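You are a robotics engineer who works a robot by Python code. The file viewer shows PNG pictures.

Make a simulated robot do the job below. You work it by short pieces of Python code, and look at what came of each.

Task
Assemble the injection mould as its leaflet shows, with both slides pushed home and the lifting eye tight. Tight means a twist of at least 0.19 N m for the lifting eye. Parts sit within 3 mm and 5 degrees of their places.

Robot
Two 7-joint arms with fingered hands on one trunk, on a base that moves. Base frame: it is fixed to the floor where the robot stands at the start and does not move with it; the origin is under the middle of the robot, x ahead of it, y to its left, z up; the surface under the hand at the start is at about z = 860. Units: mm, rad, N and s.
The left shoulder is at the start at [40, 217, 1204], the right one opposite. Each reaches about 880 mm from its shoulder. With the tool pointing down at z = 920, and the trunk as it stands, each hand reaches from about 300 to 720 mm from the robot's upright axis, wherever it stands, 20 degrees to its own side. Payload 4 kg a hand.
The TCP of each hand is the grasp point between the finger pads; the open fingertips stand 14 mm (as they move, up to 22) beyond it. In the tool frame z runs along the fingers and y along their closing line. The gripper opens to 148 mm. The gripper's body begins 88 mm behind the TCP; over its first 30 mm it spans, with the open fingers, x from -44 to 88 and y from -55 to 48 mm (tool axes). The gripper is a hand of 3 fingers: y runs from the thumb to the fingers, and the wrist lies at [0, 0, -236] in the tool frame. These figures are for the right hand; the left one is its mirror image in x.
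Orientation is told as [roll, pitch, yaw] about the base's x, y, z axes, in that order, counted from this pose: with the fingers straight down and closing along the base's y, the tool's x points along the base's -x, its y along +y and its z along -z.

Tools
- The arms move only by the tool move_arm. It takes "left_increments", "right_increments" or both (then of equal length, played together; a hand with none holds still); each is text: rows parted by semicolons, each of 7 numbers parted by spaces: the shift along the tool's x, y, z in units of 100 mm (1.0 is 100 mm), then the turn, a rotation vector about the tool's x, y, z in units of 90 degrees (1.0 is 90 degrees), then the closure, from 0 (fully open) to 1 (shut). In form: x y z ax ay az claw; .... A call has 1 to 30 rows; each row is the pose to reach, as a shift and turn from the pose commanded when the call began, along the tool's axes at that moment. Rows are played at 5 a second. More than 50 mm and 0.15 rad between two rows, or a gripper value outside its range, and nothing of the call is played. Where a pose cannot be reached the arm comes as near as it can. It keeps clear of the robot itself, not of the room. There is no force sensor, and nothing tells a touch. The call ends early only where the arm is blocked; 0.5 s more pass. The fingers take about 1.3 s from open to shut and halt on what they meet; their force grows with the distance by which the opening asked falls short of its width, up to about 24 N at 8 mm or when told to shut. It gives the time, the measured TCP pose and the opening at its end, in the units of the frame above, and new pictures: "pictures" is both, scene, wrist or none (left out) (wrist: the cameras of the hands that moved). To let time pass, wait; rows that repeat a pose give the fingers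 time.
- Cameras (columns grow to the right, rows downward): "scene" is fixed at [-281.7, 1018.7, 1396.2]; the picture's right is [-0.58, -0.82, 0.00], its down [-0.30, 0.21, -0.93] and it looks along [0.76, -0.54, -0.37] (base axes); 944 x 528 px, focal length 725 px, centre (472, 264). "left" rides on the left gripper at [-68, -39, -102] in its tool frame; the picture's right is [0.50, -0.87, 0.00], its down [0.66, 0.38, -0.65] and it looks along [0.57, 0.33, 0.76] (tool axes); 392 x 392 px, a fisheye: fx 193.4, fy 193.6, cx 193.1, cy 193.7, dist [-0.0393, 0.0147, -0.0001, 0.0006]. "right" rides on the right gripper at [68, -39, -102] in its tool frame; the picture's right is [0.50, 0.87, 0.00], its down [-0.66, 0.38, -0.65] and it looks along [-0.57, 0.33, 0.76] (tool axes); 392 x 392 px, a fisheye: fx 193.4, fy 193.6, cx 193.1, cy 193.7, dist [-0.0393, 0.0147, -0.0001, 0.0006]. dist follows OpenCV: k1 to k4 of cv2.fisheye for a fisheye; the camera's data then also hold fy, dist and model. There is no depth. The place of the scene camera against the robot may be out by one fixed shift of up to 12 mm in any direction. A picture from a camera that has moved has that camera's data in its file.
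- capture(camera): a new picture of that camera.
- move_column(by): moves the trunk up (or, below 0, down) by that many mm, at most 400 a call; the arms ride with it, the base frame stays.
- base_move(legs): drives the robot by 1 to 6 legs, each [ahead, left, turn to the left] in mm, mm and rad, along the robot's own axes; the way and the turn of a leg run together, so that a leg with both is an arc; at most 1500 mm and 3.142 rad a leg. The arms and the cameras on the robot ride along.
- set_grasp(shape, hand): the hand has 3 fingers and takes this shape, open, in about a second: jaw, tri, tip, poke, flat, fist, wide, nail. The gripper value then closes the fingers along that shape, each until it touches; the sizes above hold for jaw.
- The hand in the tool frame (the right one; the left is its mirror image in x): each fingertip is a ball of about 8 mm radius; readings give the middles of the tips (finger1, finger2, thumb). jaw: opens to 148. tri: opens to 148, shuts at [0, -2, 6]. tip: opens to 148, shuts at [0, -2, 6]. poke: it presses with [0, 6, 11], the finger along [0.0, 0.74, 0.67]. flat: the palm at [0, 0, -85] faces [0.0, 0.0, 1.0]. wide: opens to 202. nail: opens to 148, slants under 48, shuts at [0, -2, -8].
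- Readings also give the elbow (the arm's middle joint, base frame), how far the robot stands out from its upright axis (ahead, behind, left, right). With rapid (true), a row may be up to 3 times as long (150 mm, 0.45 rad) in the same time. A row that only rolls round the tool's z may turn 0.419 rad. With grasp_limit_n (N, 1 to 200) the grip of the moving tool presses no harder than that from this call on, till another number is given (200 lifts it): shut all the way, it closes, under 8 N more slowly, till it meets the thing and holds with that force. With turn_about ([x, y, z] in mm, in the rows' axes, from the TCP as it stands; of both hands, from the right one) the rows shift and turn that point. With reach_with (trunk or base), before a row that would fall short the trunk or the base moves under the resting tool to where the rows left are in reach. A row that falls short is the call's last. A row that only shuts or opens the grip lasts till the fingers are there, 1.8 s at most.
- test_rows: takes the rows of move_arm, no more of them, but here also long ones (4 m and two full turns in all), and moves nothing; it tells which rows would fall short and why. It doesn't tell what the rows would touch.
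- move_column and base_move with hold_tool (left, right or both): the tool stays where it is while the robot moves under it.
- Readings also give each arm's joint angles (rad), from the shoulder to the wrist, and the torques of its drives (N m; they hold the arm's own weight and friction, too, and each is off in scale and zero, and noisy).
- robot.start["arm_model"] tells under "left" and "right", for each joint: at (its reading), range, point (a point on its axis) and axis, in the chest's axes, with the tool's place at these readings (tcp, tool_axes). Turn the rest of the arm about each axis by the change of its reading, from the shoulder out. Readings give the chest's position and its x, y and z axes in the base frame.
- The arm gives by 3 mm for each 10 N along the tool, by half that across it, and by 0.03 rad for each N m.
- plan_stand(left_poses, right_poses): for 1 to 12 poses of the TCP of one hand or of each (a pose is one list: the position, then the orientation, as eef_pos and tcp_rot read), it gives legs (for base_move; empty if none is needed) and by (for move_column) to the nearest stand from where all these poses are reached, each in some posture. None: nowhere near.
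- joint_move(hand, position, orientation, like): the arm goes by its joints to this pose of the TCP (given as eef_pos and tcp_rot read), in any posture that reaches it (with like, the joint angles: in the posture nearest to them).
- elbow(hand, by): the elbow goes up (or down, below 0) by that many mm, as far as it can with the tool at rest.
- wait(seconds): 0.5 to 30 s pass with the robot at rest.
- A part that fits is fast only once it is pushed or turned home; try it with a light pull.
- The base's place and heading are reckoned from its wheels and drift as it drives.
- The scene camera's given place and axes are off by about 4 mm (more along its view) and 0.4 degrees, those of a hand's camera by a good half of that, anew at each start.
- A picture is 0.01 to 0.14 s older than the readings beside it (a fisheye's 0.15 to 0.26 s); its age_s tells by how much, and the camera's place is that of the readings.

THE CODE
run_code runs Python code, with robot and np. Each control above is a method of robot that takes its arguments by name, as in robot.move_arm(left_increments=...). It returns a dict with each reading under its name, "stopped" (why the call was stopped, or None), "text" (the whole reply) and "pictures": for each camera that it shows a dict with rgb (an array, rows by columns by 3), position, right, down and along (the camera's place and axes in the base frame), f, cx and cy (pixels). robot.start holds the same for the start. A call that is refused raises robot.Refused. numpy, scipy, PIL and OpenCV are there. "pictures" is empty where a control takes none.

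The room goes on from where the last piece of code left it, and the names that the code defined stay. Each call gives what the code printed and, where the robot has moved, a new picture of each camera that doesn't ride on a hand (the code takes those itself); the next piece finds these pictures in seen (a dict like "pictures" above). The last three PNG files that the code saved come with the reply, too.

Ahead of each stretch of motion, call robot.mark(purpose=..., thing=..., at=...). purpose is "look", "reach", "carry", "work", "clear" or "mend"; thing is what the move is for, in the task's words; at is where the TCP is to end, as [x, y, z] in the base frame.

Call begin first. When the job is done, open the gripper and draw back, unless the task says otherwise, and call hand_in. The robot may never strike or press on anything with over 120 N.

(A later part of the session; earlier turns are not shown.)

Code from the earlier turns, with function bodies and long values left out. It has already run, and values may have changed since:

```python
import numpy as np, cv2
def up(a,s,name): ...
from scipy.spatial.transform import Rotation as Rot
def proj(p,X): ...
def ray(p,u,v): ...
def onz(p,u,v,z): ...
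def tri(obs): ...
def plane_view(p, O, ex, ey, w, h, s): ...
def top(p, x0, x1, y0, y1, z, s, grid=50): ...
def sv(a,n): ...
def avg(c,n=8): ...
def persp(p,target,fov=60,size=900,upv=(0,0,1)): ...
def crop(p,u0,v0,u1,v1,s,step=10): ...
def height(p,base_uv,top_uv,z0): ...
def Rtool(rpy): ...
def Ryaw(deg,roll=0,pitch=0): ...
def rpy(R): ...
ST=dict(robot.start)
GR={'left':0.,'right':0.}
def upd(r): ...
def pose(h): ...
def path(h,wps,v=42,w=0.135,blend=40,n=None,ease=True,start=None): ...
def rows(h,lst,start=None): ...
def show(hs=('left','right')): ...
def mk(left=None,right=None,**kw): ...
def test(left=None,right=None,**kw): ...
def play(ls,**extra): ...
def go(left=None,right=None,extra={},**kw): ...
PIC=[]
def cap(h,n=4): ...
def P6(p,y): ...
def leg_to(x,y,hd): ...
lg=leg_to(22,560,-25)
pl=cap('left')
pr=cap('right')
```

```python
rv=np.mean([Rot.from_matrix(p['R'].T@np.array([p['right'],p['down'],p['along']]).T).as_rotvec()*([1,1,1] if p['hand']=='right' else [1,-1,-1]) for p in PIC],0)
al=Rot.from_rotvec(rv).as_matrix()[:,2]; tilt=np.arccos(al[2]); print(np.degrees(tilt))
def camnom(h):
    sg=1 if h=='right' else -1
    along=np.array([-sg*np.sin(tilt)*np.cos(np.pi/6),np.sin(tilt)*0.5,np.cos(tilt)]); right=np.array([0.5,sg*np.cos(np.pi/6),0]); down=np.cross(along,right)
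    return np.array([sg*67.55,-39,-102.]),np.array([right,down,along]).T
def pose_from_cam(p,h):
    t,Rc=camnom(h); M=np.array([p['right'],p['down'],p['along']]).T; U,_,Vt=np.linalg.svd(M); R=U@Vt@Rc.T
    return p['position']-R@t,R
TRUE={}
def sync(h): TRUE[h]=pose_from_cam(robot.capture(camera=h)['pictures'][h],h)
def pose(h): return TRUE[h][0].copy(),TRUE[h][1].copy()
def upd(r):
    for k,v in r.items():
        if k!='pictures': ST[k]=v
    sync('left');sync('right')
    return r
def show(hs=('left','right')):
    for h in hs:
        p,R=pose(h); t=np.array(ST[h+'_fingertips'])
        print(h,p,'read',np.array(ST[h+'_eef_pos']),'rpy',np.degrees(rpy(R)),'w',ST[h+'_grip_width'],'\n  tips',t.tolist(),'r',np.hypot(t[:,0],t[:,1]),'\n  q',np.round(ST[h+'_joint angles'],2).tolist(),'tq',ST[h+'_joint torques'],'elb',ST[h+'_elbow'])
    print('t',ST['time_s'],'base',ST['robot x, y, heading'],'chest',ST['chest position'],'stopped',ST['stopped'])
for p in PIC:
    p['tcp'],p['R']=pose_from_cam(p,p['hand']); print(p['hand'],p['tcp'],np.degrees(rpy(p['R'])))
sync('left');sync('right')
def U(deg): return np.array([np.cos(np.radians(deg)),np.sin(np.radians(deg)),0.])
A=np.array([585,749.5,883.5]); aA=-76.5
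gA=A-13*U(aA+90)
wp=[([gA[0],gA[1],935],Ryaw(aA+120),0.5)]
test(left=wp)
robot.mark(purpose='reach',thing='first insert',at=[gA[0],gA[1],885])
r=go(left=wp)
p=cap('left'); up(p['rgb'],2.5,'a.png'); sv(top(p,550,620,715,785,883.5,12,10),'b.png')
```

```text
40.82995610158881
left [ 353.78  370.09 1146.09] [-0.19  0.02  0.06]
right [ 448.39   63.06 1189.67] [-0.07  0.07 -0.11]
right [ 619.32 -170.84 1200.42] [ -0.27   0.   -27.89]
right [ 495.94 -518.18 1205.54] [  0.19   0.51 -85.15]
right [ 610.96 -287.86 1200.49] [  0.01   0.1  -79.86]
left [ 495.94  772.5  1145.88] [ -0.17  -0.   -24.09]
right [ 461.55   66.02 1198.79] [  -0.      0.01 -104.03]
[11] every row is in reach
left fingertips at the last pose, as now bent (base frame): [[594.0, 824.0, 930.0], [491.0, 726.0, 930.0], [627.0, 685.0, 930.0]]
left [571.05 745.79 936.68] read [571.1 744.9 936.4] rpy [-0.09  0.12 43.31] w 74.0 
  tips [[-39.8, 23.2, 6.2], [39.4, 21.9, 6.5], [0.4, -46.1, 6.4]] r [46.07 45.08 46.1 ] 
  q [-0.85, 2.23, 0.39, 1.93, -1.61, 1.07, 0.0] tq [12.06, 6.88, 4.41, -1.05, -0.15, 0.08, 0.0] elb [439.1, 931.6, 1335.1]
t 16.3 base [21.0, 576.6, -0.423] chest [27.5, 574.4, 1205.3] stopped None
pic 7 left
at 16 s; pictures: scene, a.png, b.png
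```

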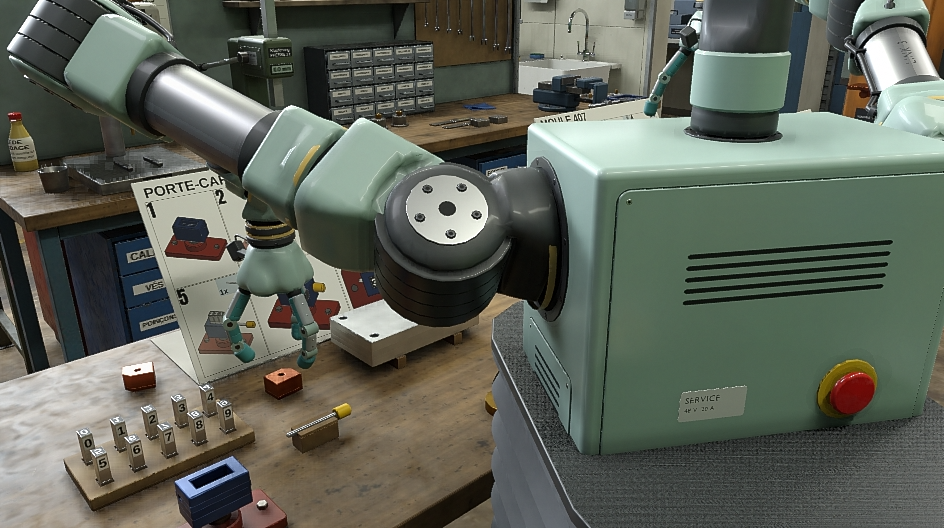

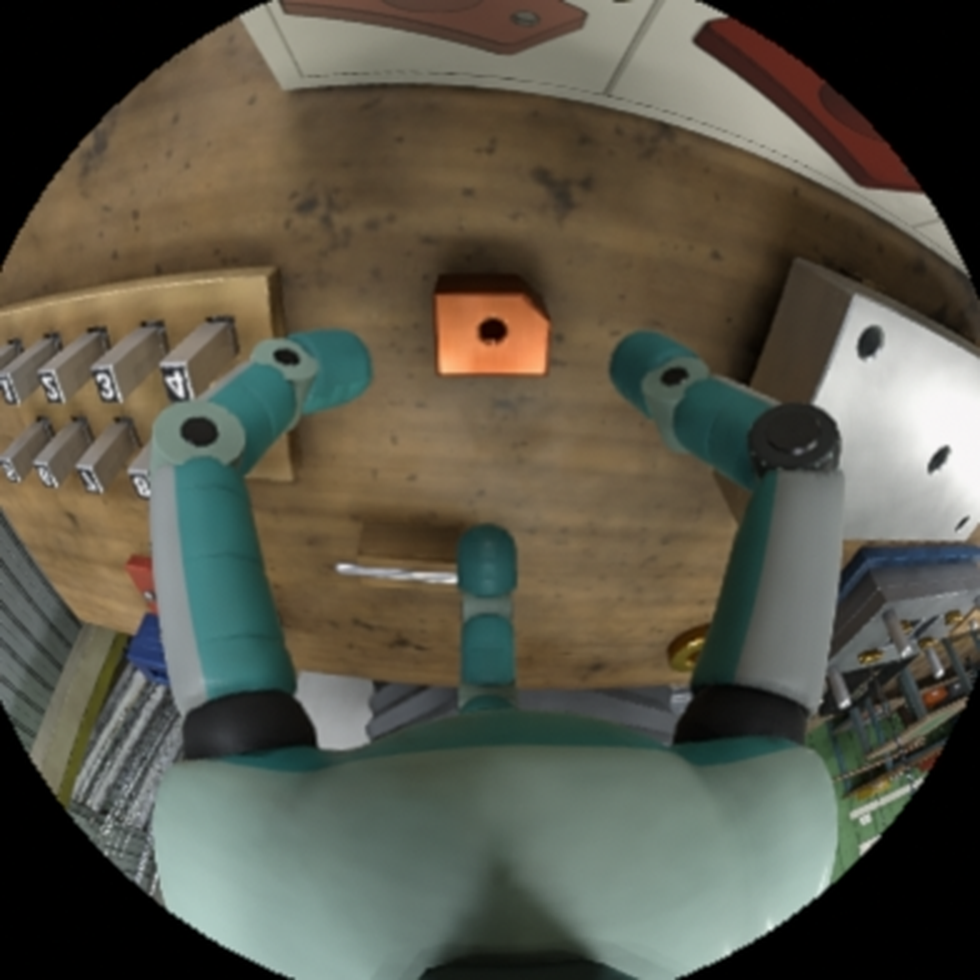

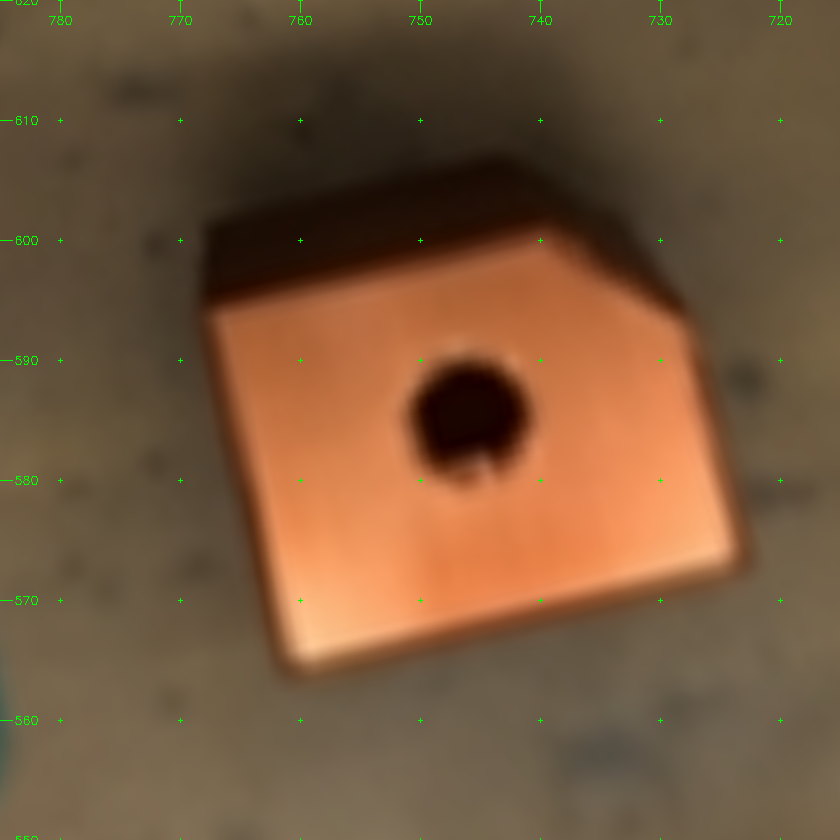

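```python
from scipy.optimize import least_squares
CAL={'left':np.zeros(6),'right':np.zeros(6)}
def cal(p,c=None):
    h=p['hand']; c=CAL[h] if c is None else c
    tcp,R=pose_from_cam(p,h) if 'tcp0' not in p else (p['tcp0'],p['R0'])
    p['tcp0'],p['R0']=tcp,R
    t,Rc=camnom(h); M=R@Rot.from_rotvec(np.radians(c[3:])).as_matrix()@Rc
    q=dict(p); q['position']=tcp+R@(t+c[:3]); q['right'],q['down'],q['along']=M.T; return q
def rays(p,uv):
    x=(uv[:,0]-p['cx'])/p['f']; y=(uv[:,1]-p['cy'])/p['fy']; td=np.hypot(x,y); th=td.copy(); k=p['dist']
    for _ in range(6):
        th=th-(th*(1+k[0]*th**2+k[1]*th**4+k[2]*th**6+k[3]*th**8)-td)/(1+3*k[0]*th**2+5*k[1]*th**4+7*k[2]*th**6+9*k[3]*th**8)
    s=np.sin(th)/np.maximum(td,1e-9)
    return np.stack([x*s,y*s,np.cos(th)],1)@np.array([p['right'],p['down'],p['along']])
def onzs(p,uv,z):
    d=rays(p,np.asarray(uv,float).reshape(-1,2)); return p['position']+d*((z-p['position'][2])/d[:,2])[:,None]
def woodview(p,box,z,sg):
    im=top(p,*box,z,1.0,0).astype(np.float32); b=cv2.GaussianBlur(im,(0,0),2.5)
    R_,G_,B_=b[...,0]+1,b[...,1]+1,b[...,2]+1
    m=((R_/G_>1.03)&(R_/G_<1.42)&(G_/B_>1.05)&(G_/B_<1.75)&(G_>45)).astype(np.uint8)
    m=cv2.morphologyEx(m,cv2.MORPH_CLOSE,np.ones((11,11),np.uint8))
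    g=np.log(im.mean(2)+5); g=cv2.GaussianBlur(g,(0,0),sg)-cv2.GaussianBlur(g,(0,0),6)
    return g,m
def match(p,q,z=860.5,shift=(0,0),W=14,Sr=9,excl=[]):
    p=cal(p);q=cal(q); c=(p['position']+q['position'])/2
    box=(int(c[0]-330),int(c[0]+330),int(c[1]-330),int(c[1]+330)); box2=(box[0]+shift[0],box[1]+shift[0],box[2]+shift[1],box[3]+shift[1])
    g1,m1=woodview(p,box,z,1.5); g2,m2=woodview(q,box2,z,1.5)
    m=cv2.erode(m1&m2,np.ones((2*W+7,2*W+7),np.uint8)); m[:W+Sr+1]=0;m[-W-Sr-1:]=0;m[:,:W+Sr+1]=0;m[:,-W-Sr-1:]=0
    cs=cv2.goodFeaturesToTrack(g1,300,0.02,12,mask=m,blockSize=11)
    out=[]
    if cs is None: return np.zeros((0,4))
    for u,v in cs.reshape(-1,2).astype(int):
        X1=np.array([box[1]-v,box[3]-u,z])
        if X1[0]<365-0.1*(X1[1]-153) or X1[0]>910-0.1*(X1[1]-153): continue
        rr=cv2.matchTemplate(g2[v-W-Sr:v+W+Sr+1,u-W-Sr:u+W+Sr+1],g1[v-W:v+W+1,u-W:u+W+1],cv2.TM_CCOEFF_NORMED)
        j,i=np.unravel_index(rr.argmax(),rr.shape)
        if rr[j,i]<0.8 or i in(0,2*Sr) or j in(0,2*Sr): continue
        hx=rr[j,i-1]-2*rr[j,i]+rr[j,i+1]; hy=rr[j-1,i]-2*rr[j,i]+rr[j+1,i]; hxy=(rr[j+1,i+1]+rr[j-1,i-1]-rr[j+1,i-1]-rr[j-1,i+1])/4
        H=np.array([[hx,hxy],[hxy,hy]])
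        if np.linalg.eigvalsh(H).max()>-0.02: continue
        d=-np.linalg.solve(H,[(rr[j,i+1]-rr[j,i-1])/2,(rr[j+1,i]-rr[j-1,i])/2])
        X2=np.array([box2[1]-(v+j-Sr+d[1]),box2[3]-(u+i-Sr+d[0]),z])
        out.append([*proj(p,X1),*proj(q,X2)])
    return np.array(out).reshape(-1,4)
MT={}
for i,j,sh in [(5,7,(0,0)),(1,2,(0,0)),(2,4,(0,0)),(0,1,(0,0)),(3,4,(0,0)),(1,6,(0,21)),(2,6,(0,21)),(0,5,(0,21)),(0,7,(-3,19))]:
    m=match(PIC[i],PIC[j],shift=sh); MT[i,j]=m
    if len(m):
        d=onzs(cal(PIC[j]),m[:,2:],860.5)-onzs(cal(PIC[i]),m[:,:2],860.5); print(i,j,len(m),np.median(d,0),d.std(0))
    else: print(i,j,0)
```

```text
5 7 25 [-0.49 -3.61  0.  ] [1.61 0.8  0.  ]
1 2 5 [-2.43  0.08  0.  ] [0.37 0.35 0.  ]
2 4 7 [1.03 3.62 0.  ] [0.87 0.79 0.  ]
0 1 10 [ 1.62 -1.26  0.  ] [0.39 0.37 0.  ]
3 4 0
1 6 27 [ 0.83 21.16  0.  ] [0.82 1.81 0.  ]
2 6 9 [ 2.58 21.41  0.  ] [0.32 0.83 0.  ]
0 5 26 [-0.91 24.67  0.  ] [0.41 0.93 0.  ]
0 7 12 [-1.29 20.58  0.  ] [0.51 1.45 0.  ]
at 16 s; pictures: none, as the robot has not moved
```

```python
STAND={i:(0 if i<5 else 1) for i in range(len(PIC))}
def w2(X,d): # stand frame -> start frame
    c,s=np.cos(np.radians(d[2])),np.sin(np.radians(d[2])); x=X[...,0]-450;y=X[...,1]-300
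    return np.stack([450+c*x-s*y+d[0],300+s*x+c*y+d[1],X[...,2]],-1)
DR={0:np.zeros(3),1:np.array([0,-22,0.])}
ZT=860.5
EXTRA=[]
def solve(verbose=True):
    global ZT
    ns=len(DR)-1
    def unpack(x): return {'left':x[:6],'right':x[6:12]},x[12],{0:np.zeros(3),**{k+1:x[13+3*k:16+3*k] for k in range(ns)}}
    def res(x,det=False):
        c,z,dr=unpack(x); cp={}; out=[]
        def C(i):
            if i not in cp: cp[i]=cal(PIC[i],c[PIC[i]['hand']])
            return cp[i]
        for (i,j),m in MT.items():
            if len(m)==0: continue
            X1=onzs(C(i),m[:,:2],z);X2=onzs(C(j),m[:,2:],z)
            dist=np.maximum(np.linalg.norm(X1-C(i)['position'],axis=1),np.linalg.norm(X2-C(j)['position'],axis=1))
            d=(w2(X1,dr[STAND[i]])-w2(X2,dr[STAND[j]]))[:,:2]
            if det: print(i,j,len(m),np.median(d,0),d.std(0))
            out.append((d/(dist[:,None]/1000+0.1)).ravel()*min(1,np.sqrt(25/len(m))))
        for f in EXTRA: out.append(f(C,z,dr))
        r=np.concatenate(out); r=np.sign(r)*np.sqrt(2*(np.sqrt(1+r*r)-1))
        return np.concatenate([r,x[0:3]/1.5,x[3:6]/0.2,x[6:9]/1.5,x[9:12]/0.2,[(z-860)/3]])
    x0=np.concatenate([CAL['left'],CAL['right'],[ZT]]+[DR[k+1] for k in range(ns)])
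    s=least_squares(res,x0); c,z,dr=unpack(s.x); CAL.update(c); ZT=z; DR.update(dr)
    sd=np.sqrt(np.diag(np.linalg.inv(s.jac.T@s.jac)))
    if verbose: res(s.x,True)
    print('CAL',CAL,'ZT',round(ZT,2),'DR',DR,'\nsd',sd)
solve()
p=cal(PIC[7])
im=crop(p,40,90,350,260,4.5,0)
for t in p['tips']:
    X=p['tcp0']+p['R0']@t; uv=(proj(p,X)-[40,90])*4.5; rad=8/np.linalg.norm(X-p['position'])*193*4.5
    cv2.circle(im,(int(uv[0]),int(uv[1])),int(rad),(255,255,0),1)
sv(im,'a.png')
sv(np.hstack([top(cal(PIC[5]),550,620,715,785,ZT+23.5,9,10),top(p,550,620,715,785,ZT+23.5,9,10)]),'b.png')
```

```text
5 7 25 [0.41 0.09] [1.62 0.63]
1 2 5 [0.18 0.26] [0.2  0.56]
2 4 7 [-0.88 -2.92] [0.68 0.54]
0 1 10 [-0.01  0.06] [0.45 0.82]
1 6 27 [0.07 0.08] [0.73 1.36]
2 6 9 [ 0.03 -0.03] [0.38 1.04]
0 5 26 [ 0.1  -0.13] [0.4  0.48]
0 7 12 [-0.36  0.04] [0.29 0.91]
CAL {'left': array([-2.77, -2.58, -2.31, -0.04, -0.11,  0.09]), 'right': array([-1.56, -3.79,  2.4 , -0.37,  0.11,  0.32])} ZT 861.15 DR {0: array([0., 0., 0.]), 1: array([  1.89, -22.07,  -0.25])} 
sd [0.21 0.23 1.02 0.03 0.03 0.04 0.56 0.56 1.02 0.07 0.06 0.04 1.01 0.21 0.19 0.03]
at 16 s; pictures: a.png, b.png
```

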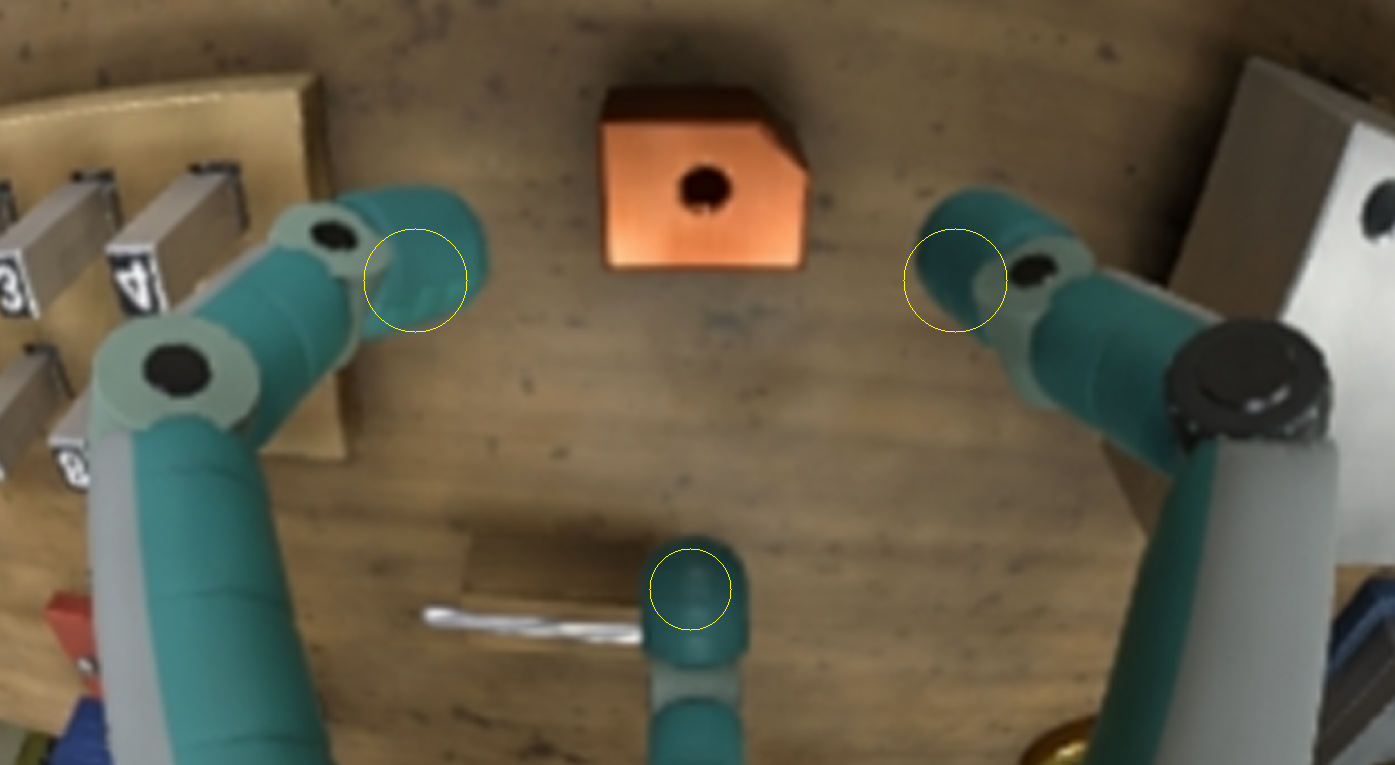

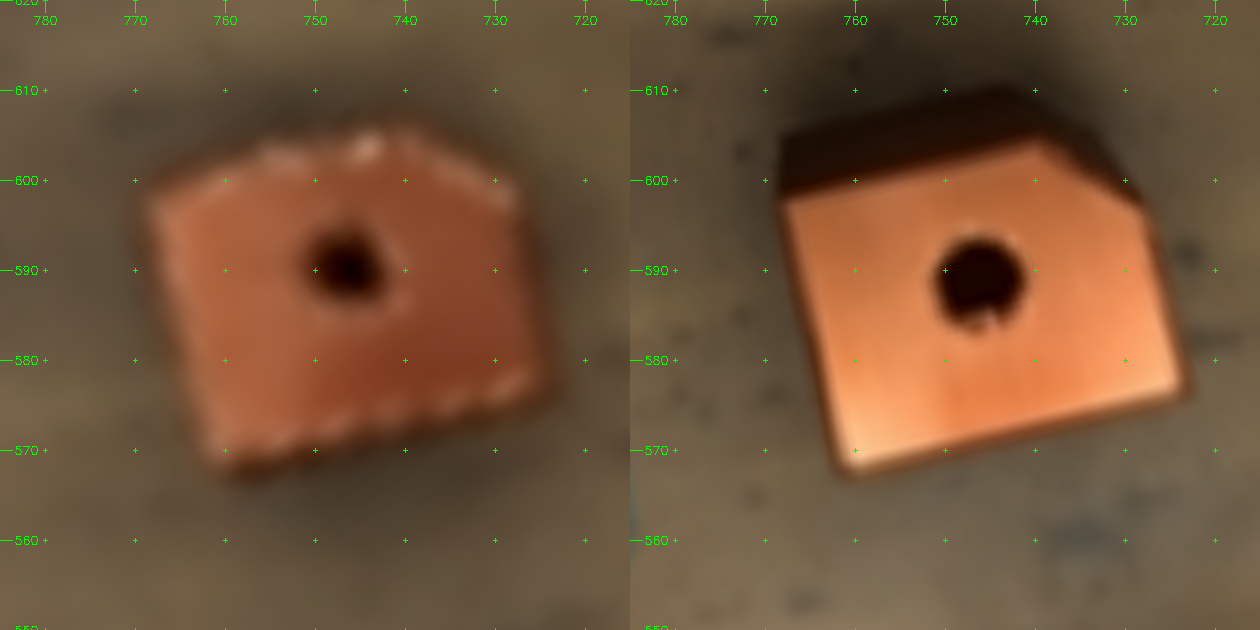

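```python
for i,j in [(5,7),(2,4),(1,6)]:
    m=MT[i,j]; X1=w2(onzs(cal(PIC[i]),m[:,:2],ZT),DR[STAND[i]]);X2=w2(onzs(cal(PIC[j]),m[:,2:],ZT),DR[STAND[j]])
    print(i,j); o=np.argsort(X1[:,1]); print(np.hstack([X1[:,:2],(X1-X2)[:,:2]])[o].round(1).tolist())
```

```text
5 7
[[328.5, 554.9, -0.6, 0.6], [467.0, 573.0, -0.8, 0.1], [329.6, 573.9, -1.0, 0.1], [470.1, 593.1, -0.6, 0.1], [484.2, 595.0, -0.5, 0.1], [350.9, 606.9, -0.2, 0.7], [639.2, 645.3, -0.6, -0.3], [477.5, 655.3, -0.2, 0.1], [649.6, 702.5, -0.3, -0.6], [637.5, 706.6, -0.1, -0.5], [338.4, 711.3, 0.4, 0.3], [646.6, 716.6, -0.1, -0.7], [374.6, 719.1, 0.4, 0.3], [338.5, 723.3, 0.4, 0.3], [351.7, 741.3, 0.4, 0.1], [359.8, 765.4, 0.7, 0.2], [323.8, 768.6, 1.0, 0.5], [352.9, 781.5, 0.9, 0.4], [615.9, 786.1, 1.1, -0.7], [621.0, 799.1, 0.8, -0.6], [597.0, 818.3, 5.6, -1.6], [581.9, 823.4, 4.7, -2.0], [618.5, 883.5, 2.0, -0.4], [408.3, 997.9, 2.7, 0.1], [396.3, 1006.0, 2.8, 0.0]]
2 4
[[674.6, -397.8, -1.1, -2.9], [716.3, -392.1, -0.7, -2.9], [703.5, -386.1, -0.2, -3.0], [677.7, -382.0, -0.9, -2.7], [697.6, -374.2, 0.0, -3.3], [645.4, -330.4, -1.3, -1.8], [617.3, -81.1, -2.2, -1.9]]
1 6
[[423.7, -101.1, -0.1, 0.3], [632.6, -96.3, 0.0, -0.8], [396.0, -96.1, -0.1, 0.1], [585.1, -91.1, 0.1, -0.5], [568.3, -88.0, 0.2, -0.3], [617.9, -79.4, 0.3, -0.1], [590.2, -78.3, 0.2, -0.3], [527.9, -73.0, 0.0, -0.2], [547.7, -70.1, 0.1, 0.1], [421.9, -68.5, -0.2, 1.4], [487.3, -66.8, 0.1, 1.4], [594.4, -55.5, 0.1, -0.5], [434.0, -38.8, 3.7, 6.5], [675.9, -18.3, 0.5, -0.8], [395.5, -4.9, -0.2, 0.9], [568.1, 0.1, -0.1, 0.1], [392.6, 15.0, 0.2, 0.4], [384.8, 35.9, 0.1, 0.7], [656.0, 76.0, 0.1, -0.4], [557.9, 83.5, 0.2, -0.0], [637.4, 100.0, 0.2, -0.0], [399.2, 117.3, -0.4, 1.1], [422.1, 128.1, -0.3, 1.3], [364.7, 174.3, -0.4, 1.6], [597.7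, 212.8, 0.0, -0.1], [617.1, 265.6, 0.2, 0.3], [606.2, 271.6, 0.3, 0.3]]
at 16 s; pictures: none, as the robot has not moved
```

```python
def clean(i,j):
    m=MT[i,j]
    if len(m)==0: return
    X=w2(onzs(cal(PIC[i]),m[:,:2],ZT),DR[STAND[i]]); x,y=X[:,0],X[:,1]
    bad=((x>470)&(x<612)&(y>795)&(y<1030))|((x>395)&(x<555)&(y>-55)&(y<125))|((x>660)&(x<760)&(y>-480)&(y<-350))|((x>425)&(x<480)&(y>690)&(y<790))
    MT[i,j]=m[~bad]
for k in MT: clean(*k)
solve()
def fitfree(mode):
    n=len(PIC)
    def res(x,det=False):
        c={'left':x[:6],'right':x[6:12]};z=x[12];dr={0:np.zeros(3),1:x[13:16]}; ex=x[16:]; cp={}
        for i,p in enumerate(PIC):
            q=cal(p,c[p['hand']])
            if mode=='intr':
                e_=ex[:3] if p['hand']=='left' else ex[3:6]; q['f']=q['f']*(1+e_[0]/100);q['fy']=q['fy']*(1+e_[0]/100);q['cx']=q['cx']+e_[1];q['cy']=q['cy']+e_[2]
            if mode=='pose':
                e_=ex[6*i:6*i+6]; q['position']=q['position']+e_[:3]; Rm=Rot.from_rotvec(np.radians(e_[3:]*0.1)).as_matrix()
                for k in('right','down','along'): q[k]=Rm@q[k]
            cp[i]=q
        out=[]
        for (i,j),m in MT.items():
            if len(m)==0: continue
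            d=(w2(onzs(cp[i],m[:,:2],z),dr[STAND[i]])-w2(onzs(cp[j],m[:,2:],z),dr[STAND[j]]))[:,:2]
            if det: print(i,j,len(m),np.median(d,0),d.std(0))
            out.append(d.ravel()/0.25)
        return np.concatenate(out+[x[0:3]/1.5,x[3:6]/0.2,x[6:9]/1.5,x[9:12]/0.2,[(z-860)/3],ex])
    x0=np.concatenate([CAL['left'],CAL['right'],[ZT],DR[1],np.zeros(6 if mode=='intr' else 6*n)])
    s=least_squares(res,x0); res(s.x,True); print(mode,s.cost,s.x[:16]); print(s.x[16:].reshape(-1,6))
fitfree('intr');fitfree('pose')
```

```text
5 7 23 [0.4  0.08] [1.03 0.41]
1 2 5 [0.15 0.03] [0.19 0.51]
2 4 2 [-2.   -1.95] [0.48 0.01]
0 1 8 [0.   0.05] [0.39 0.86]
1 6 24 [0.05 0.04] [0.27 0.67]
2 6 9 [-0.    0.24] [0.44 0.89]
0 5 26 [ 0.11 -0.07] [0.42 0.48]
0 7 11 [-0.35 -0.04] [0.19 0.74]
CAL {'left': array([-2.71, -2.46, -2.14, -0.04, -0.12,  0.08]), 'right': array([-1.01, -3.15,  2.33, -0.3 ,  0.07,  0.34])} ZT 860.99 DR {0: array([0., 0., 0.]), 1: array([  1.69, -22.14,  -0.27])} 
sd [0.21 0.23 1.02 0.03 0.03 0.04 0.58 0.57 1.02 0.07 0.07 0.04 1.01 0.24 0.2  0.03]
5 7 23 [-0.2   0.02] [0.59 0.36]
1 2 5 [0.18 0.13] [0.25 0.51]
2 4 2 [-1.62 -2.16] [0.3  0.02]
0 1 8 [-0.3 -0.2] [0.53 0.77]
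1 6 24 [0.1  0.01] [0.2  0.46]
2 6 9 [-0.16 -0.06] [0.28 0.3 ]
0 5 26 [-0.12 -0.07] [0.35 0.45]
0 7 11 [0.01 0.03] [0.24 0.48]
intr 468.3453054546388 [ -1.65  -3.11   0.51   0.24   0.29  -0.05   0.5   -6.29  -1.97  -0.79  -0.02   0.18 859.3    2.53 -22.41  -0.38]
[[-0.4   1.76  0.54  1.29  0.77  1.81]]
5 7 23 [-0.03  0.11] [0.27 0.23]
1 2 5 [ 0.01 -0.01] [0.13 0.3 ]
2 4 2 [-0.02 -0.01] [0.08 0.07]
0 1 8 [0.02 0.08] [0.28 0.34]
1 6 24 [ 0.09 -0.13] [0.25 0.45]
2 6 9 [-0.09  0.06] [0.22 0.3 ]
0 5 26 [-0.    0.07] [0.28 0.39]
0 7 11 [-0.04 -0.18] [0.23 0.32]
pose 188.03465435820476 [ -1.19  -1.7   -0.9    0.08  -0.12  -0.15  -0.29  -2.     1.    -0.37  -0.11  -0.06 860.47  -0.58 -19.23  -0.33]
[[-0.14 -0.39  0.59  2.06 -0.53 -0.29]
 [ 0.28 -1.34 -0.89  0.41  0.36  0.81]
 [ 0.48  1.96 -0.01 -1.89 -0.71 -1.45]
 [-0.    0.   -0.   -0.    0.    0.  ]
 [-0.63 -0.23  0.63 -0.23  0.39  0.52]
 [ 0.21  0.02 -0.08 -2.4  -0.58  1.54]
 [-0.88 -0.01 -0.18  0.43 -2.46  0.26]
 [ 0.66 -0.01 -0.11 -1.4   1.06 -0.87]]
at 16 s; pictures: none, as the robot has not moved
```

```python
CAL['left']=np.array([-1.19,-1.7,-0.9,0.08,-0.12,-0.15]);CAL['right']=np.array([-0.29,-2,1,-0.37,-0.11,-0.06]);ZT=860.5
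from scipy.ndimage import map_coordinates
def seg(a,b,n=None,m=0.12):
    a=np.array(a,float);b=np.array(b,float); n=n or 8
    t=np.linspace(m,1-m,n)[:,None]; return a+t*(b-a),np.tile((b-a)/np.linalg.norm(b-a),(n,1))
def circ(c,r,a0=0,a1=360,n=20):
    t=np.radians(np.linspace(a0,a1,n,endpoint=False)); return np.array(c,float)+r*np.stack([np.cos(t),np.sin(t),0*t],1),np.stack([-np.sin(t),np.cos(t),0*t],1)
def cat(l): return np.vstack([a for a,b in l]),np.vstack([b for a,b in l])
def xf(PT,o,R): return PT[0]@R.T+o,PT[1]@R.T
def Rz(d): return Rot.from_euler('z',d,degrees=True).as_matrix()
def findedges(p,X,T,rng):
    im=np.sqrt(p['rgb'].astype(float)+4); uv=proj(p,X); t=proj(p,X+0.3*T)-uv; t/=np.linalg.norm(t,axis=1)[:,None]; nn=np.stack([-t[:,1],t[:,0]],1)
    s=np.arange(-rng-0.6,rng+0.61,0.2); prof=0
    for o in(-1,0,1):
        q=uv[:,None]+s[None,:,None]*nn[:,None]+o*t[:,None]
        prof=prof+np.stack([map_coordinates(im[...,c],[q[...,1],q[...,0]],order=3,mode='nearest') for c in range(3)],-1)/3
    g=np.linalg.norm(prof[:,6:]-prof[:,:-6],axis=2); sc=s[3:-3]
    k=(g*np.exp(-0.5*(sc/(rng*1.0))**2)).argmax(1); ok=(k>0)&(k<len(sc)-1); i=np.arange(len(k))
    for _ in range(3):
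        k=np.clip(k,1,len(sc)-2); k=k+(g[i,k+1]>g[i,k])*1-((g[i,k-1]>g[i,k])&(g[i,k+1]<=g[i,k]))*1
    k=np.clip(k,1,len(sc)-2)
    den=g[i,k-1]-2*g[i,k]+g[i,k+1]; d=sc[k]+0.2*np.clip(0.5*(g[i,k-1]-g[i,k+1])/np.minimum(den,-1e-6),-1,1)
    ok&=(g[i,k]>0.5)&(uv[:,0]>3)&(uv[:,1]>3)&(uv[:,0]<p['rgb'].shape[1]-4)&(uv[:,1]<p['rgb'].shape[0]-4)
    return uv+d[:,None]*nn,nn,ok
def fit(items,x0,sig,rngs=(3,2,1.5),verbose=True):
    """items: list of (cam, model(x)->(X,T)); sig: prior sd (0=fixed)"""
    x0=np.array(x0,float);sig=np.array(sig,float);fr=sig>0;x=x0.copy()
    for rng in rngs:
        E=[findedges(p,*m(x),rng) for p,m in items]
        def res(y):
            xx=x0.copy();xx[fr]=y
            r=np.concatenate([(((proj(p,m(xx)[0])-e[0])*e[1]).sum(1))[e[2]] for (p,m),e in zip(items,E)])/0.35
            return np.concatenate([np.sign(r)*np.sqrt(np.log1p(r*r)),(y-x0[fr])/sig[fr]])
        s=least_squares(res,x[fr]); x=x0.copy();x[fr]=s.x
    r=np.concatenate([(((proj(p,m(x)[0])-e[0])*e[1]).sum(1))[e[2]] for (p,m),e in zip(items,E)])
    if verbose: print('fit',x,'n',len(r),'med|r| px %.2f'%np.median(abs(r)))
    return x
def overlay(p,Xs,s=None,pad=18,box=None,cols=((0,255,0),(255,0,255),(0,255,255),(255,255,0)),size=900):
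    uvs=[proj(p,X) for X in Xs]; al=np.vstack(uvs)
    if box is None: box=(al[:,0].min()-pad,al[:,1].min()-pad,al[:,0].max()+pad,al[:,1].max()+pad)
    s=s or size/max(box[2]-box[0],box[3]-box[1]); im=crop(p,*box,s,0)
    for uv,c in zip(uvs,cols*3):
        for u,v in (uv-box[:2])*s: cv2.circle(im,(int(u*16),int(v*16)),24,c,-1,cv2.LINE_AA,4)
    return im
def poly(V,z,n=8,idx=None):
    return cat([seg([*V[i],z],[*V[(i+1)%len(V)],z],n) for i in (idx if idx is not None else range(len(V)))])
def insV(L=20,W=16,c=9): return [(-L,-W),(L,-W),(L,W-c),(L-c,W),(-L,W)]
def mA(x):
    V=insV(*x[4:7]); return xf(cat([poly(V,x[3]),poly(V,0,idx=[2,3]),circ([x[7],x[8],x[3]],x[9])]),[x[0],x[1],ZT],Rz(x[2]))
p=cal(PIC[7])
x=fit([(p,mA)],[584.5,745.5,-76.5,23.5,20,16,9,0,3,5],[3,3,3,3,2,2,2,2,2,1])
sv(overlay(p,[mA(x)[0]]),'a.png')
```

```text
fit [587.09 745.3  -76.85  25.58  18.74  14.98   9.03  -0.02   1.35   4.38] n 76 med|r| px 0.08
at 16 s; pictures: a.png
```

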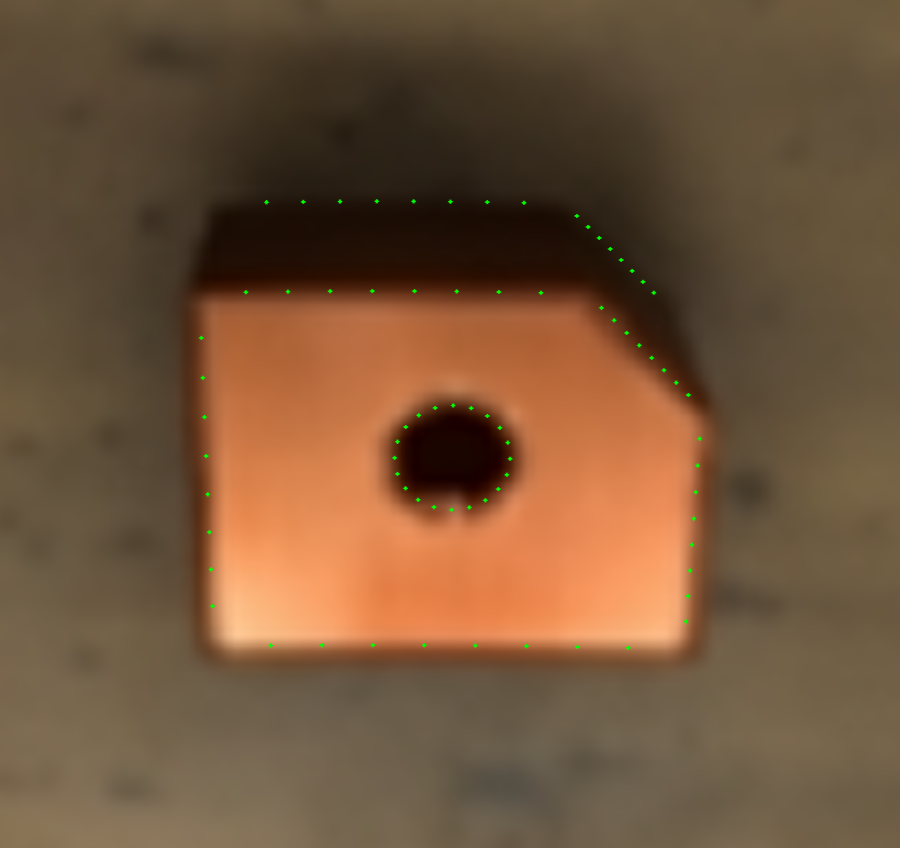

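```python
A=np.array([587.1,745.3,884.5]); aA=-76.85
gA=A-13.5*U(aA+90); gA[2]=885.5
robot.mark(purpose='reach',thing='first insert',at=gA.tolist())
r=go(left=[(gA,Ryaw(aA+120),0.55,20)])
p0=cap('left')
def hold(h,g,n=1,**extra):
    r=robot.move_arm(**{h+'_increments':'; '.join(['0 0 0 0 0 0 %.4f'%g]*n)},**extra); GR[h]=g; upd(r); show([h]); return r
up(p0['rgb'][60:300,60:330],4,'a.png')
```

```text
left [574.83 742.9  885.63] read [574.9 742.3 887.3] rpy [-0.12  0.1  43.37] w 65.3 
  tips [[-34.4, 20.9, 5.4], [35.7, 20.4, 6.8], [-0.2, -42.4, 7.2]] r [40.25 41.12 42.4 ] 
  q [-1.0, 2.25, 0.41, 1.9, -1.65, 0.95, 0.08] tq [12.13, 6.44, 4.93, -0.68, -0.2, -0.07, 0.03] elb [459.3, 920.5, 1309.8]
t 17.7 base [21.0, 576.6, -0.423] chest [27.6, 574.4, 1205.3] stopped None
pic 8 left
at 18 s; pictures: scene, a.png
```

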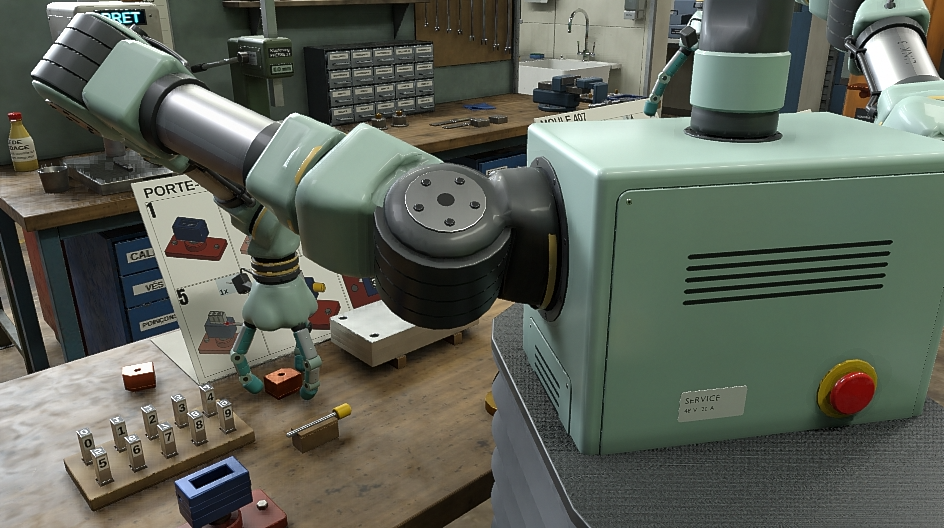

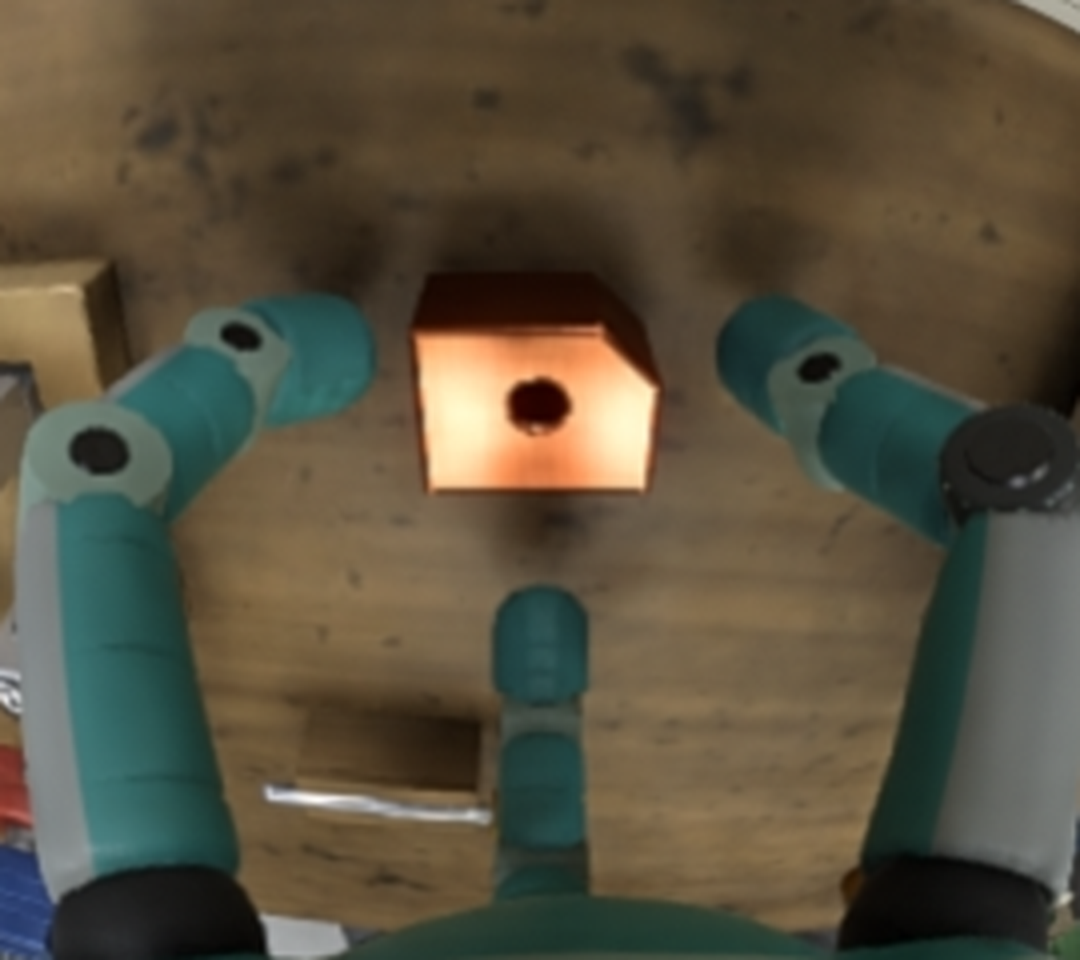

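```python
r=hold('left',1.0,grasp_limit_n=12)
p1=cap('left'); up(p1['rgb'][60:300,60:330],4,'a.png'); print(r['text'])
```

```text
left [574.47 742.44 885.27] read [574.5 741.9 886.9] rpy [-0.1   0.12 43.33] w 38.1 
  tips [[-27.7, 17.3, 6.4], [16.8, 9.7, 6.3], [-0.2, -29.3, 5.9]] r [32.66 19.4  29.3 ] 
  q [-1.0, 2.26, 0.41, 1.9, -1.65, 0.95, 0.09] tq [12.5, 5.58, 4.53, -1.17, -0.02, 0.13, 0.03] elb [459.3, 920.5, 1309.8]
t 19.1 base [21.0, 576.6, -0.423] chest [27.8, 574.3, 1205.3] stopped None
pic 9 left
time_s: 19.1
left_eef_pos: [574.5, 741.9, 886.9]
left_tcp_rot: [-0.003, 0.001, 0.755]
left_grip_width: 38.1
left_shape: jaw
left_fingertips: [[-27.7, 17.3, 6.4], [16.8, 9.7, 6.3], [-0.2, -29.3, 5.9]]
left_joint angles: [-1.002, 2.255, 0.41, 1.897, -1.649, 0.949, 0.087]
left_joint torques: [12.5, 5.58, 4.53, -1.17, -0.02, 0.13, 0.03]
left_elbow: [459.3, 920.5, 1309.8]
right_eef_pos: [461.1, 63.6, 1200.5]
right_tcp_rot: [-0.001, 0.002, -1.814]
right_grip_width: 148.0
right_shape: jaw
right_fingertips: [[71.3, 41.1, 6.0], [-70.9, 41.2, 5.4], [-0.2, -81.8, 5.7]]
right_joint angles: [2.079, 0.456, -1.902, 0.817, -1.997, 2.274, 2.475]
right_joint torques: [18.8, -1.83, 4.54, -2.77, -0.06, 0.08, 0.0]
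right_elbow: [187.6, 116.7, 1362.1]
left joints allow a turn about the tool's z of: [2.967, -2.967]
trunk travel left (down, up): [-375.0, 131.0]
robot x, y, heading: [21.0, 576.6, -0.423]
stands out: [675.0, 276.0, 574.0, 423.0]
chest position: [27.8, 574.3, 1205.3]
chest axes: [[0.913, -0.4079, -0.0048], [0.4079, 0.913, -0.0007], [0.0047, -0.0013, 1.0]]
at 19 s; pictures: scene, a.png
```

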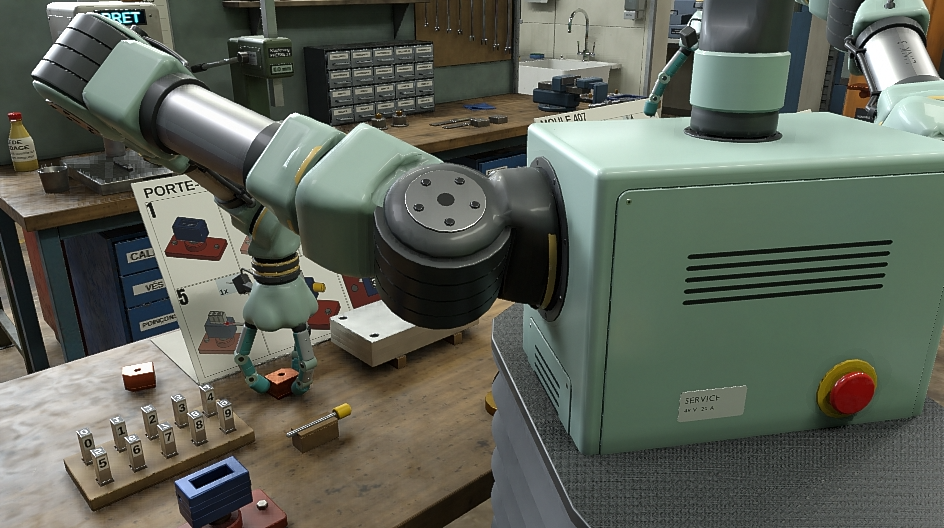

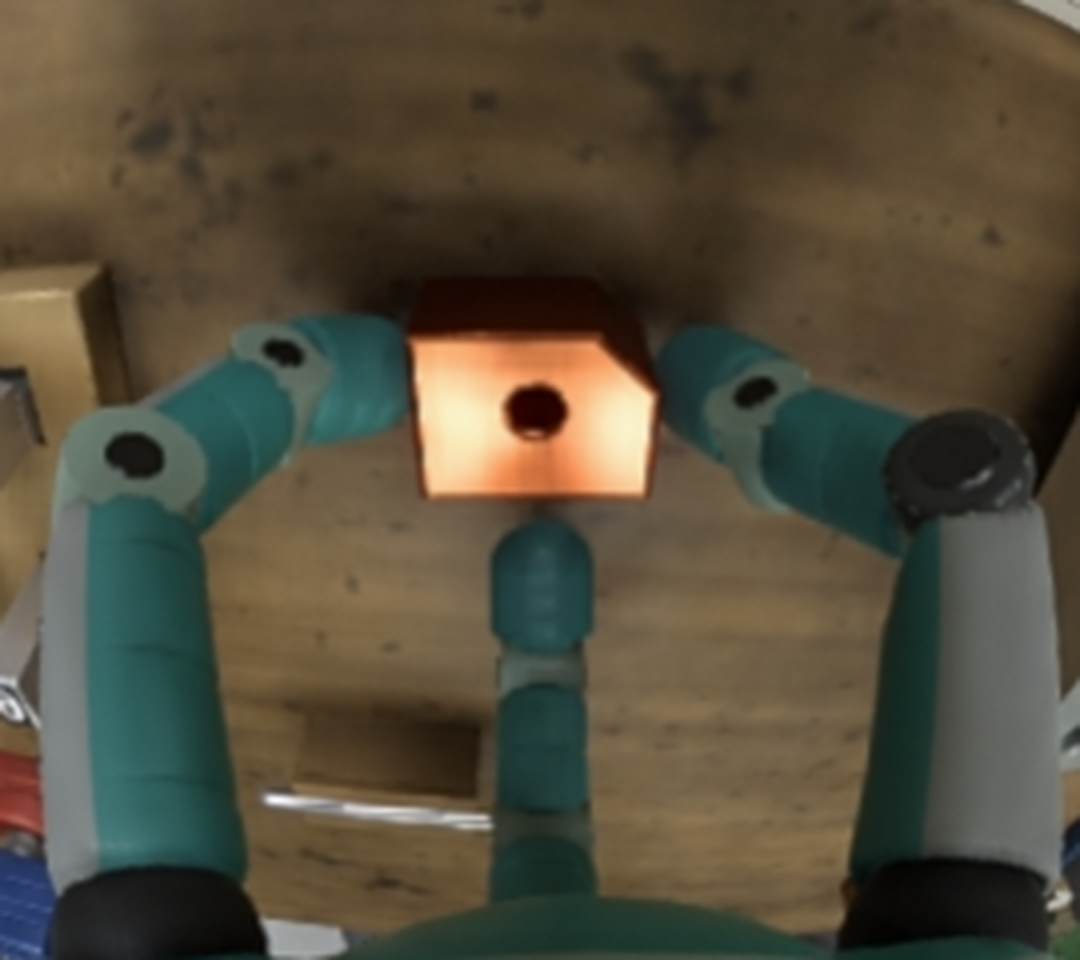

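```python
TOP=lambda: cat([poly(insV(19.0,15.15,9.05),0),circ([0,1.35,0],4.4)])
def mheld(p,model):
    tcp,R=p['tcp0'],p['R0']
    def m(x): return xf(model,tcp+x[:3],Rz(x[3])@Rot.from_rotvec(np.radians([x[4],x[5],0])).as_matrix())
    return m
robot.mark(purpose='carry',thing='first insert',at=[450,350,922])
p,R=pose('left')
r=go(left=[(p+[0,0,45],R,None,18)])
p2=cap('left'); up(np.hstack([p1['rgb'][90:250,120:270],p2['rgb'][90:250,120:270]]),4.5,'a.png')
for q in (p1,p2):
    q=cal(q); mm=mheld(q,TOP())
    x=fit([(q,mm)],[*(13*U(aA+90))[:2],-1,aA,0,0],[3,3,3,3,5,5])
```

```text
left [572.18 741.69 931.55] read [572.4 741.4 930.9] rpy [-0.06  0.08 43.36] w 17.2 
  tips [[-20.5, 11.9, 6.2], [4.3, 1.7, 6.0], [0.7, -19.4, 6.2]] r [23.7   4.62 19.41] 
  q [-0.87, 2.25, 0.39, 1.92, -1.6, 1.04, 0.02] tq [12.3, 7.26, 5.13, -1.36, -0.04, 0.09, -0.04] elb [440.9, 928.9, 1335.2]
t 20.6 base [21.0, 576.6, -0.423] chest [27.6, 574.3, 1205.3] stopped None
pic 10 left
fit [ 12.74   1.81  -3.28 -76.65   2.68  -2.45] n 60 med|r| px 0.26
fit [ 13.92   2.12  -0.7  -77.63   0.5    1.32] n 16 med|r| px 0.20
at 21 s; pictures: scene, a.png
```

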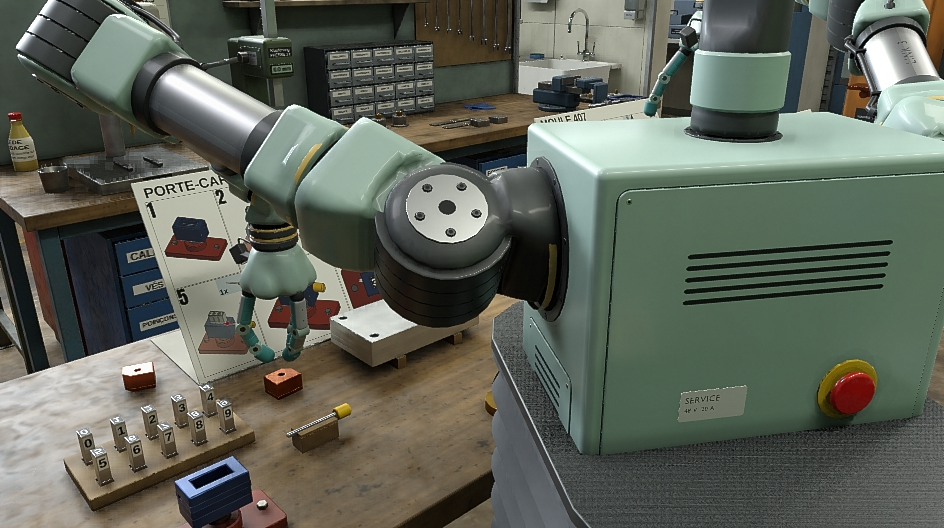

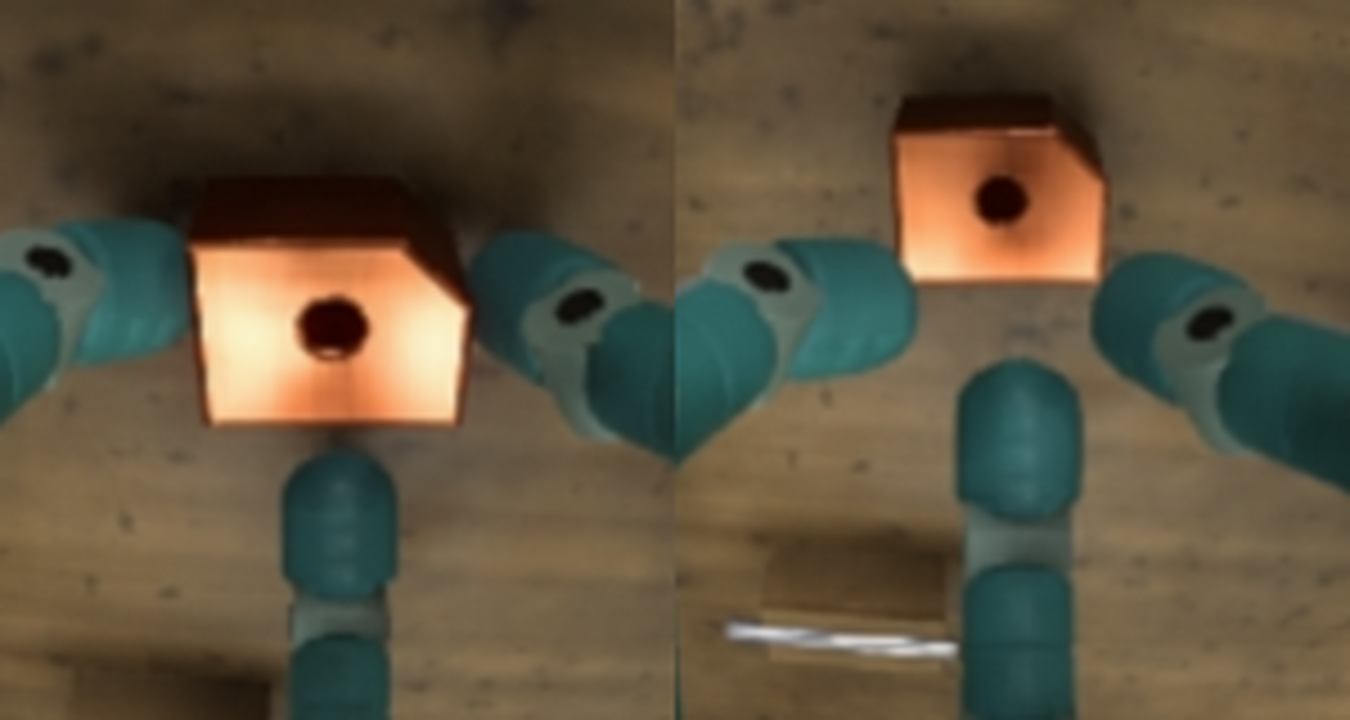

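```python
S2=avg('scene',6); DR[1]=np.array([-0.58,-19.23,-0.33])
box=(235,325,315,405); im=crop(S2,*box,12,0)
tcp,R=pose('left')
for t in np.array(ST['left_fingertips']):
    X=w2(tcp+R@t,DR[1]); uv=(proj(S2,X)-box[:2])*12; rad=8/((X-S2['position'])@S2['along'])*725*12
    cv2.circle(im,(int(uv[0]),int(uv[1])),int(rad),(255,255,0),1)
X=w2(xf(cat([poly(insV(),24),poly(insV(),0)]),np.array([587.1,745.3,ZT]),Rz(aA))[0],DR[1])
for u,v in (proj(S2,X)-box[:2])*12: cv2.circle(im,(int(u),int(v)),2,(0,255,0),-1)
sv(im,'a.png')
def mA2(x): return xf(cat([poly(insV(19.0,15.15,9.05),x[3]),circ([0,1.35,x[3]],4.4)]),[x[0],x[1],ZT],Rz(x[2]))
for i in (7,8,9,10):
    x=fit([(cal(PIC[i]),mA2)],[586.5,745.3,aA,24],[3,3,3,0])
```

```text
fit [586.44 745.14 -76.98  24.  ] n 60 med|r| px 0.10
fit [589.35 745.14 -78.2   24.  ] n 48 med|r| px 0.34
fit [588.23 744.67 -78.04  24.  ] n 55 med|r| px 0.57
fit [586.66 744.96 -77.17  24.  ] n 60 med|r| px 0.25
at 21 s; pictures: a.png
```

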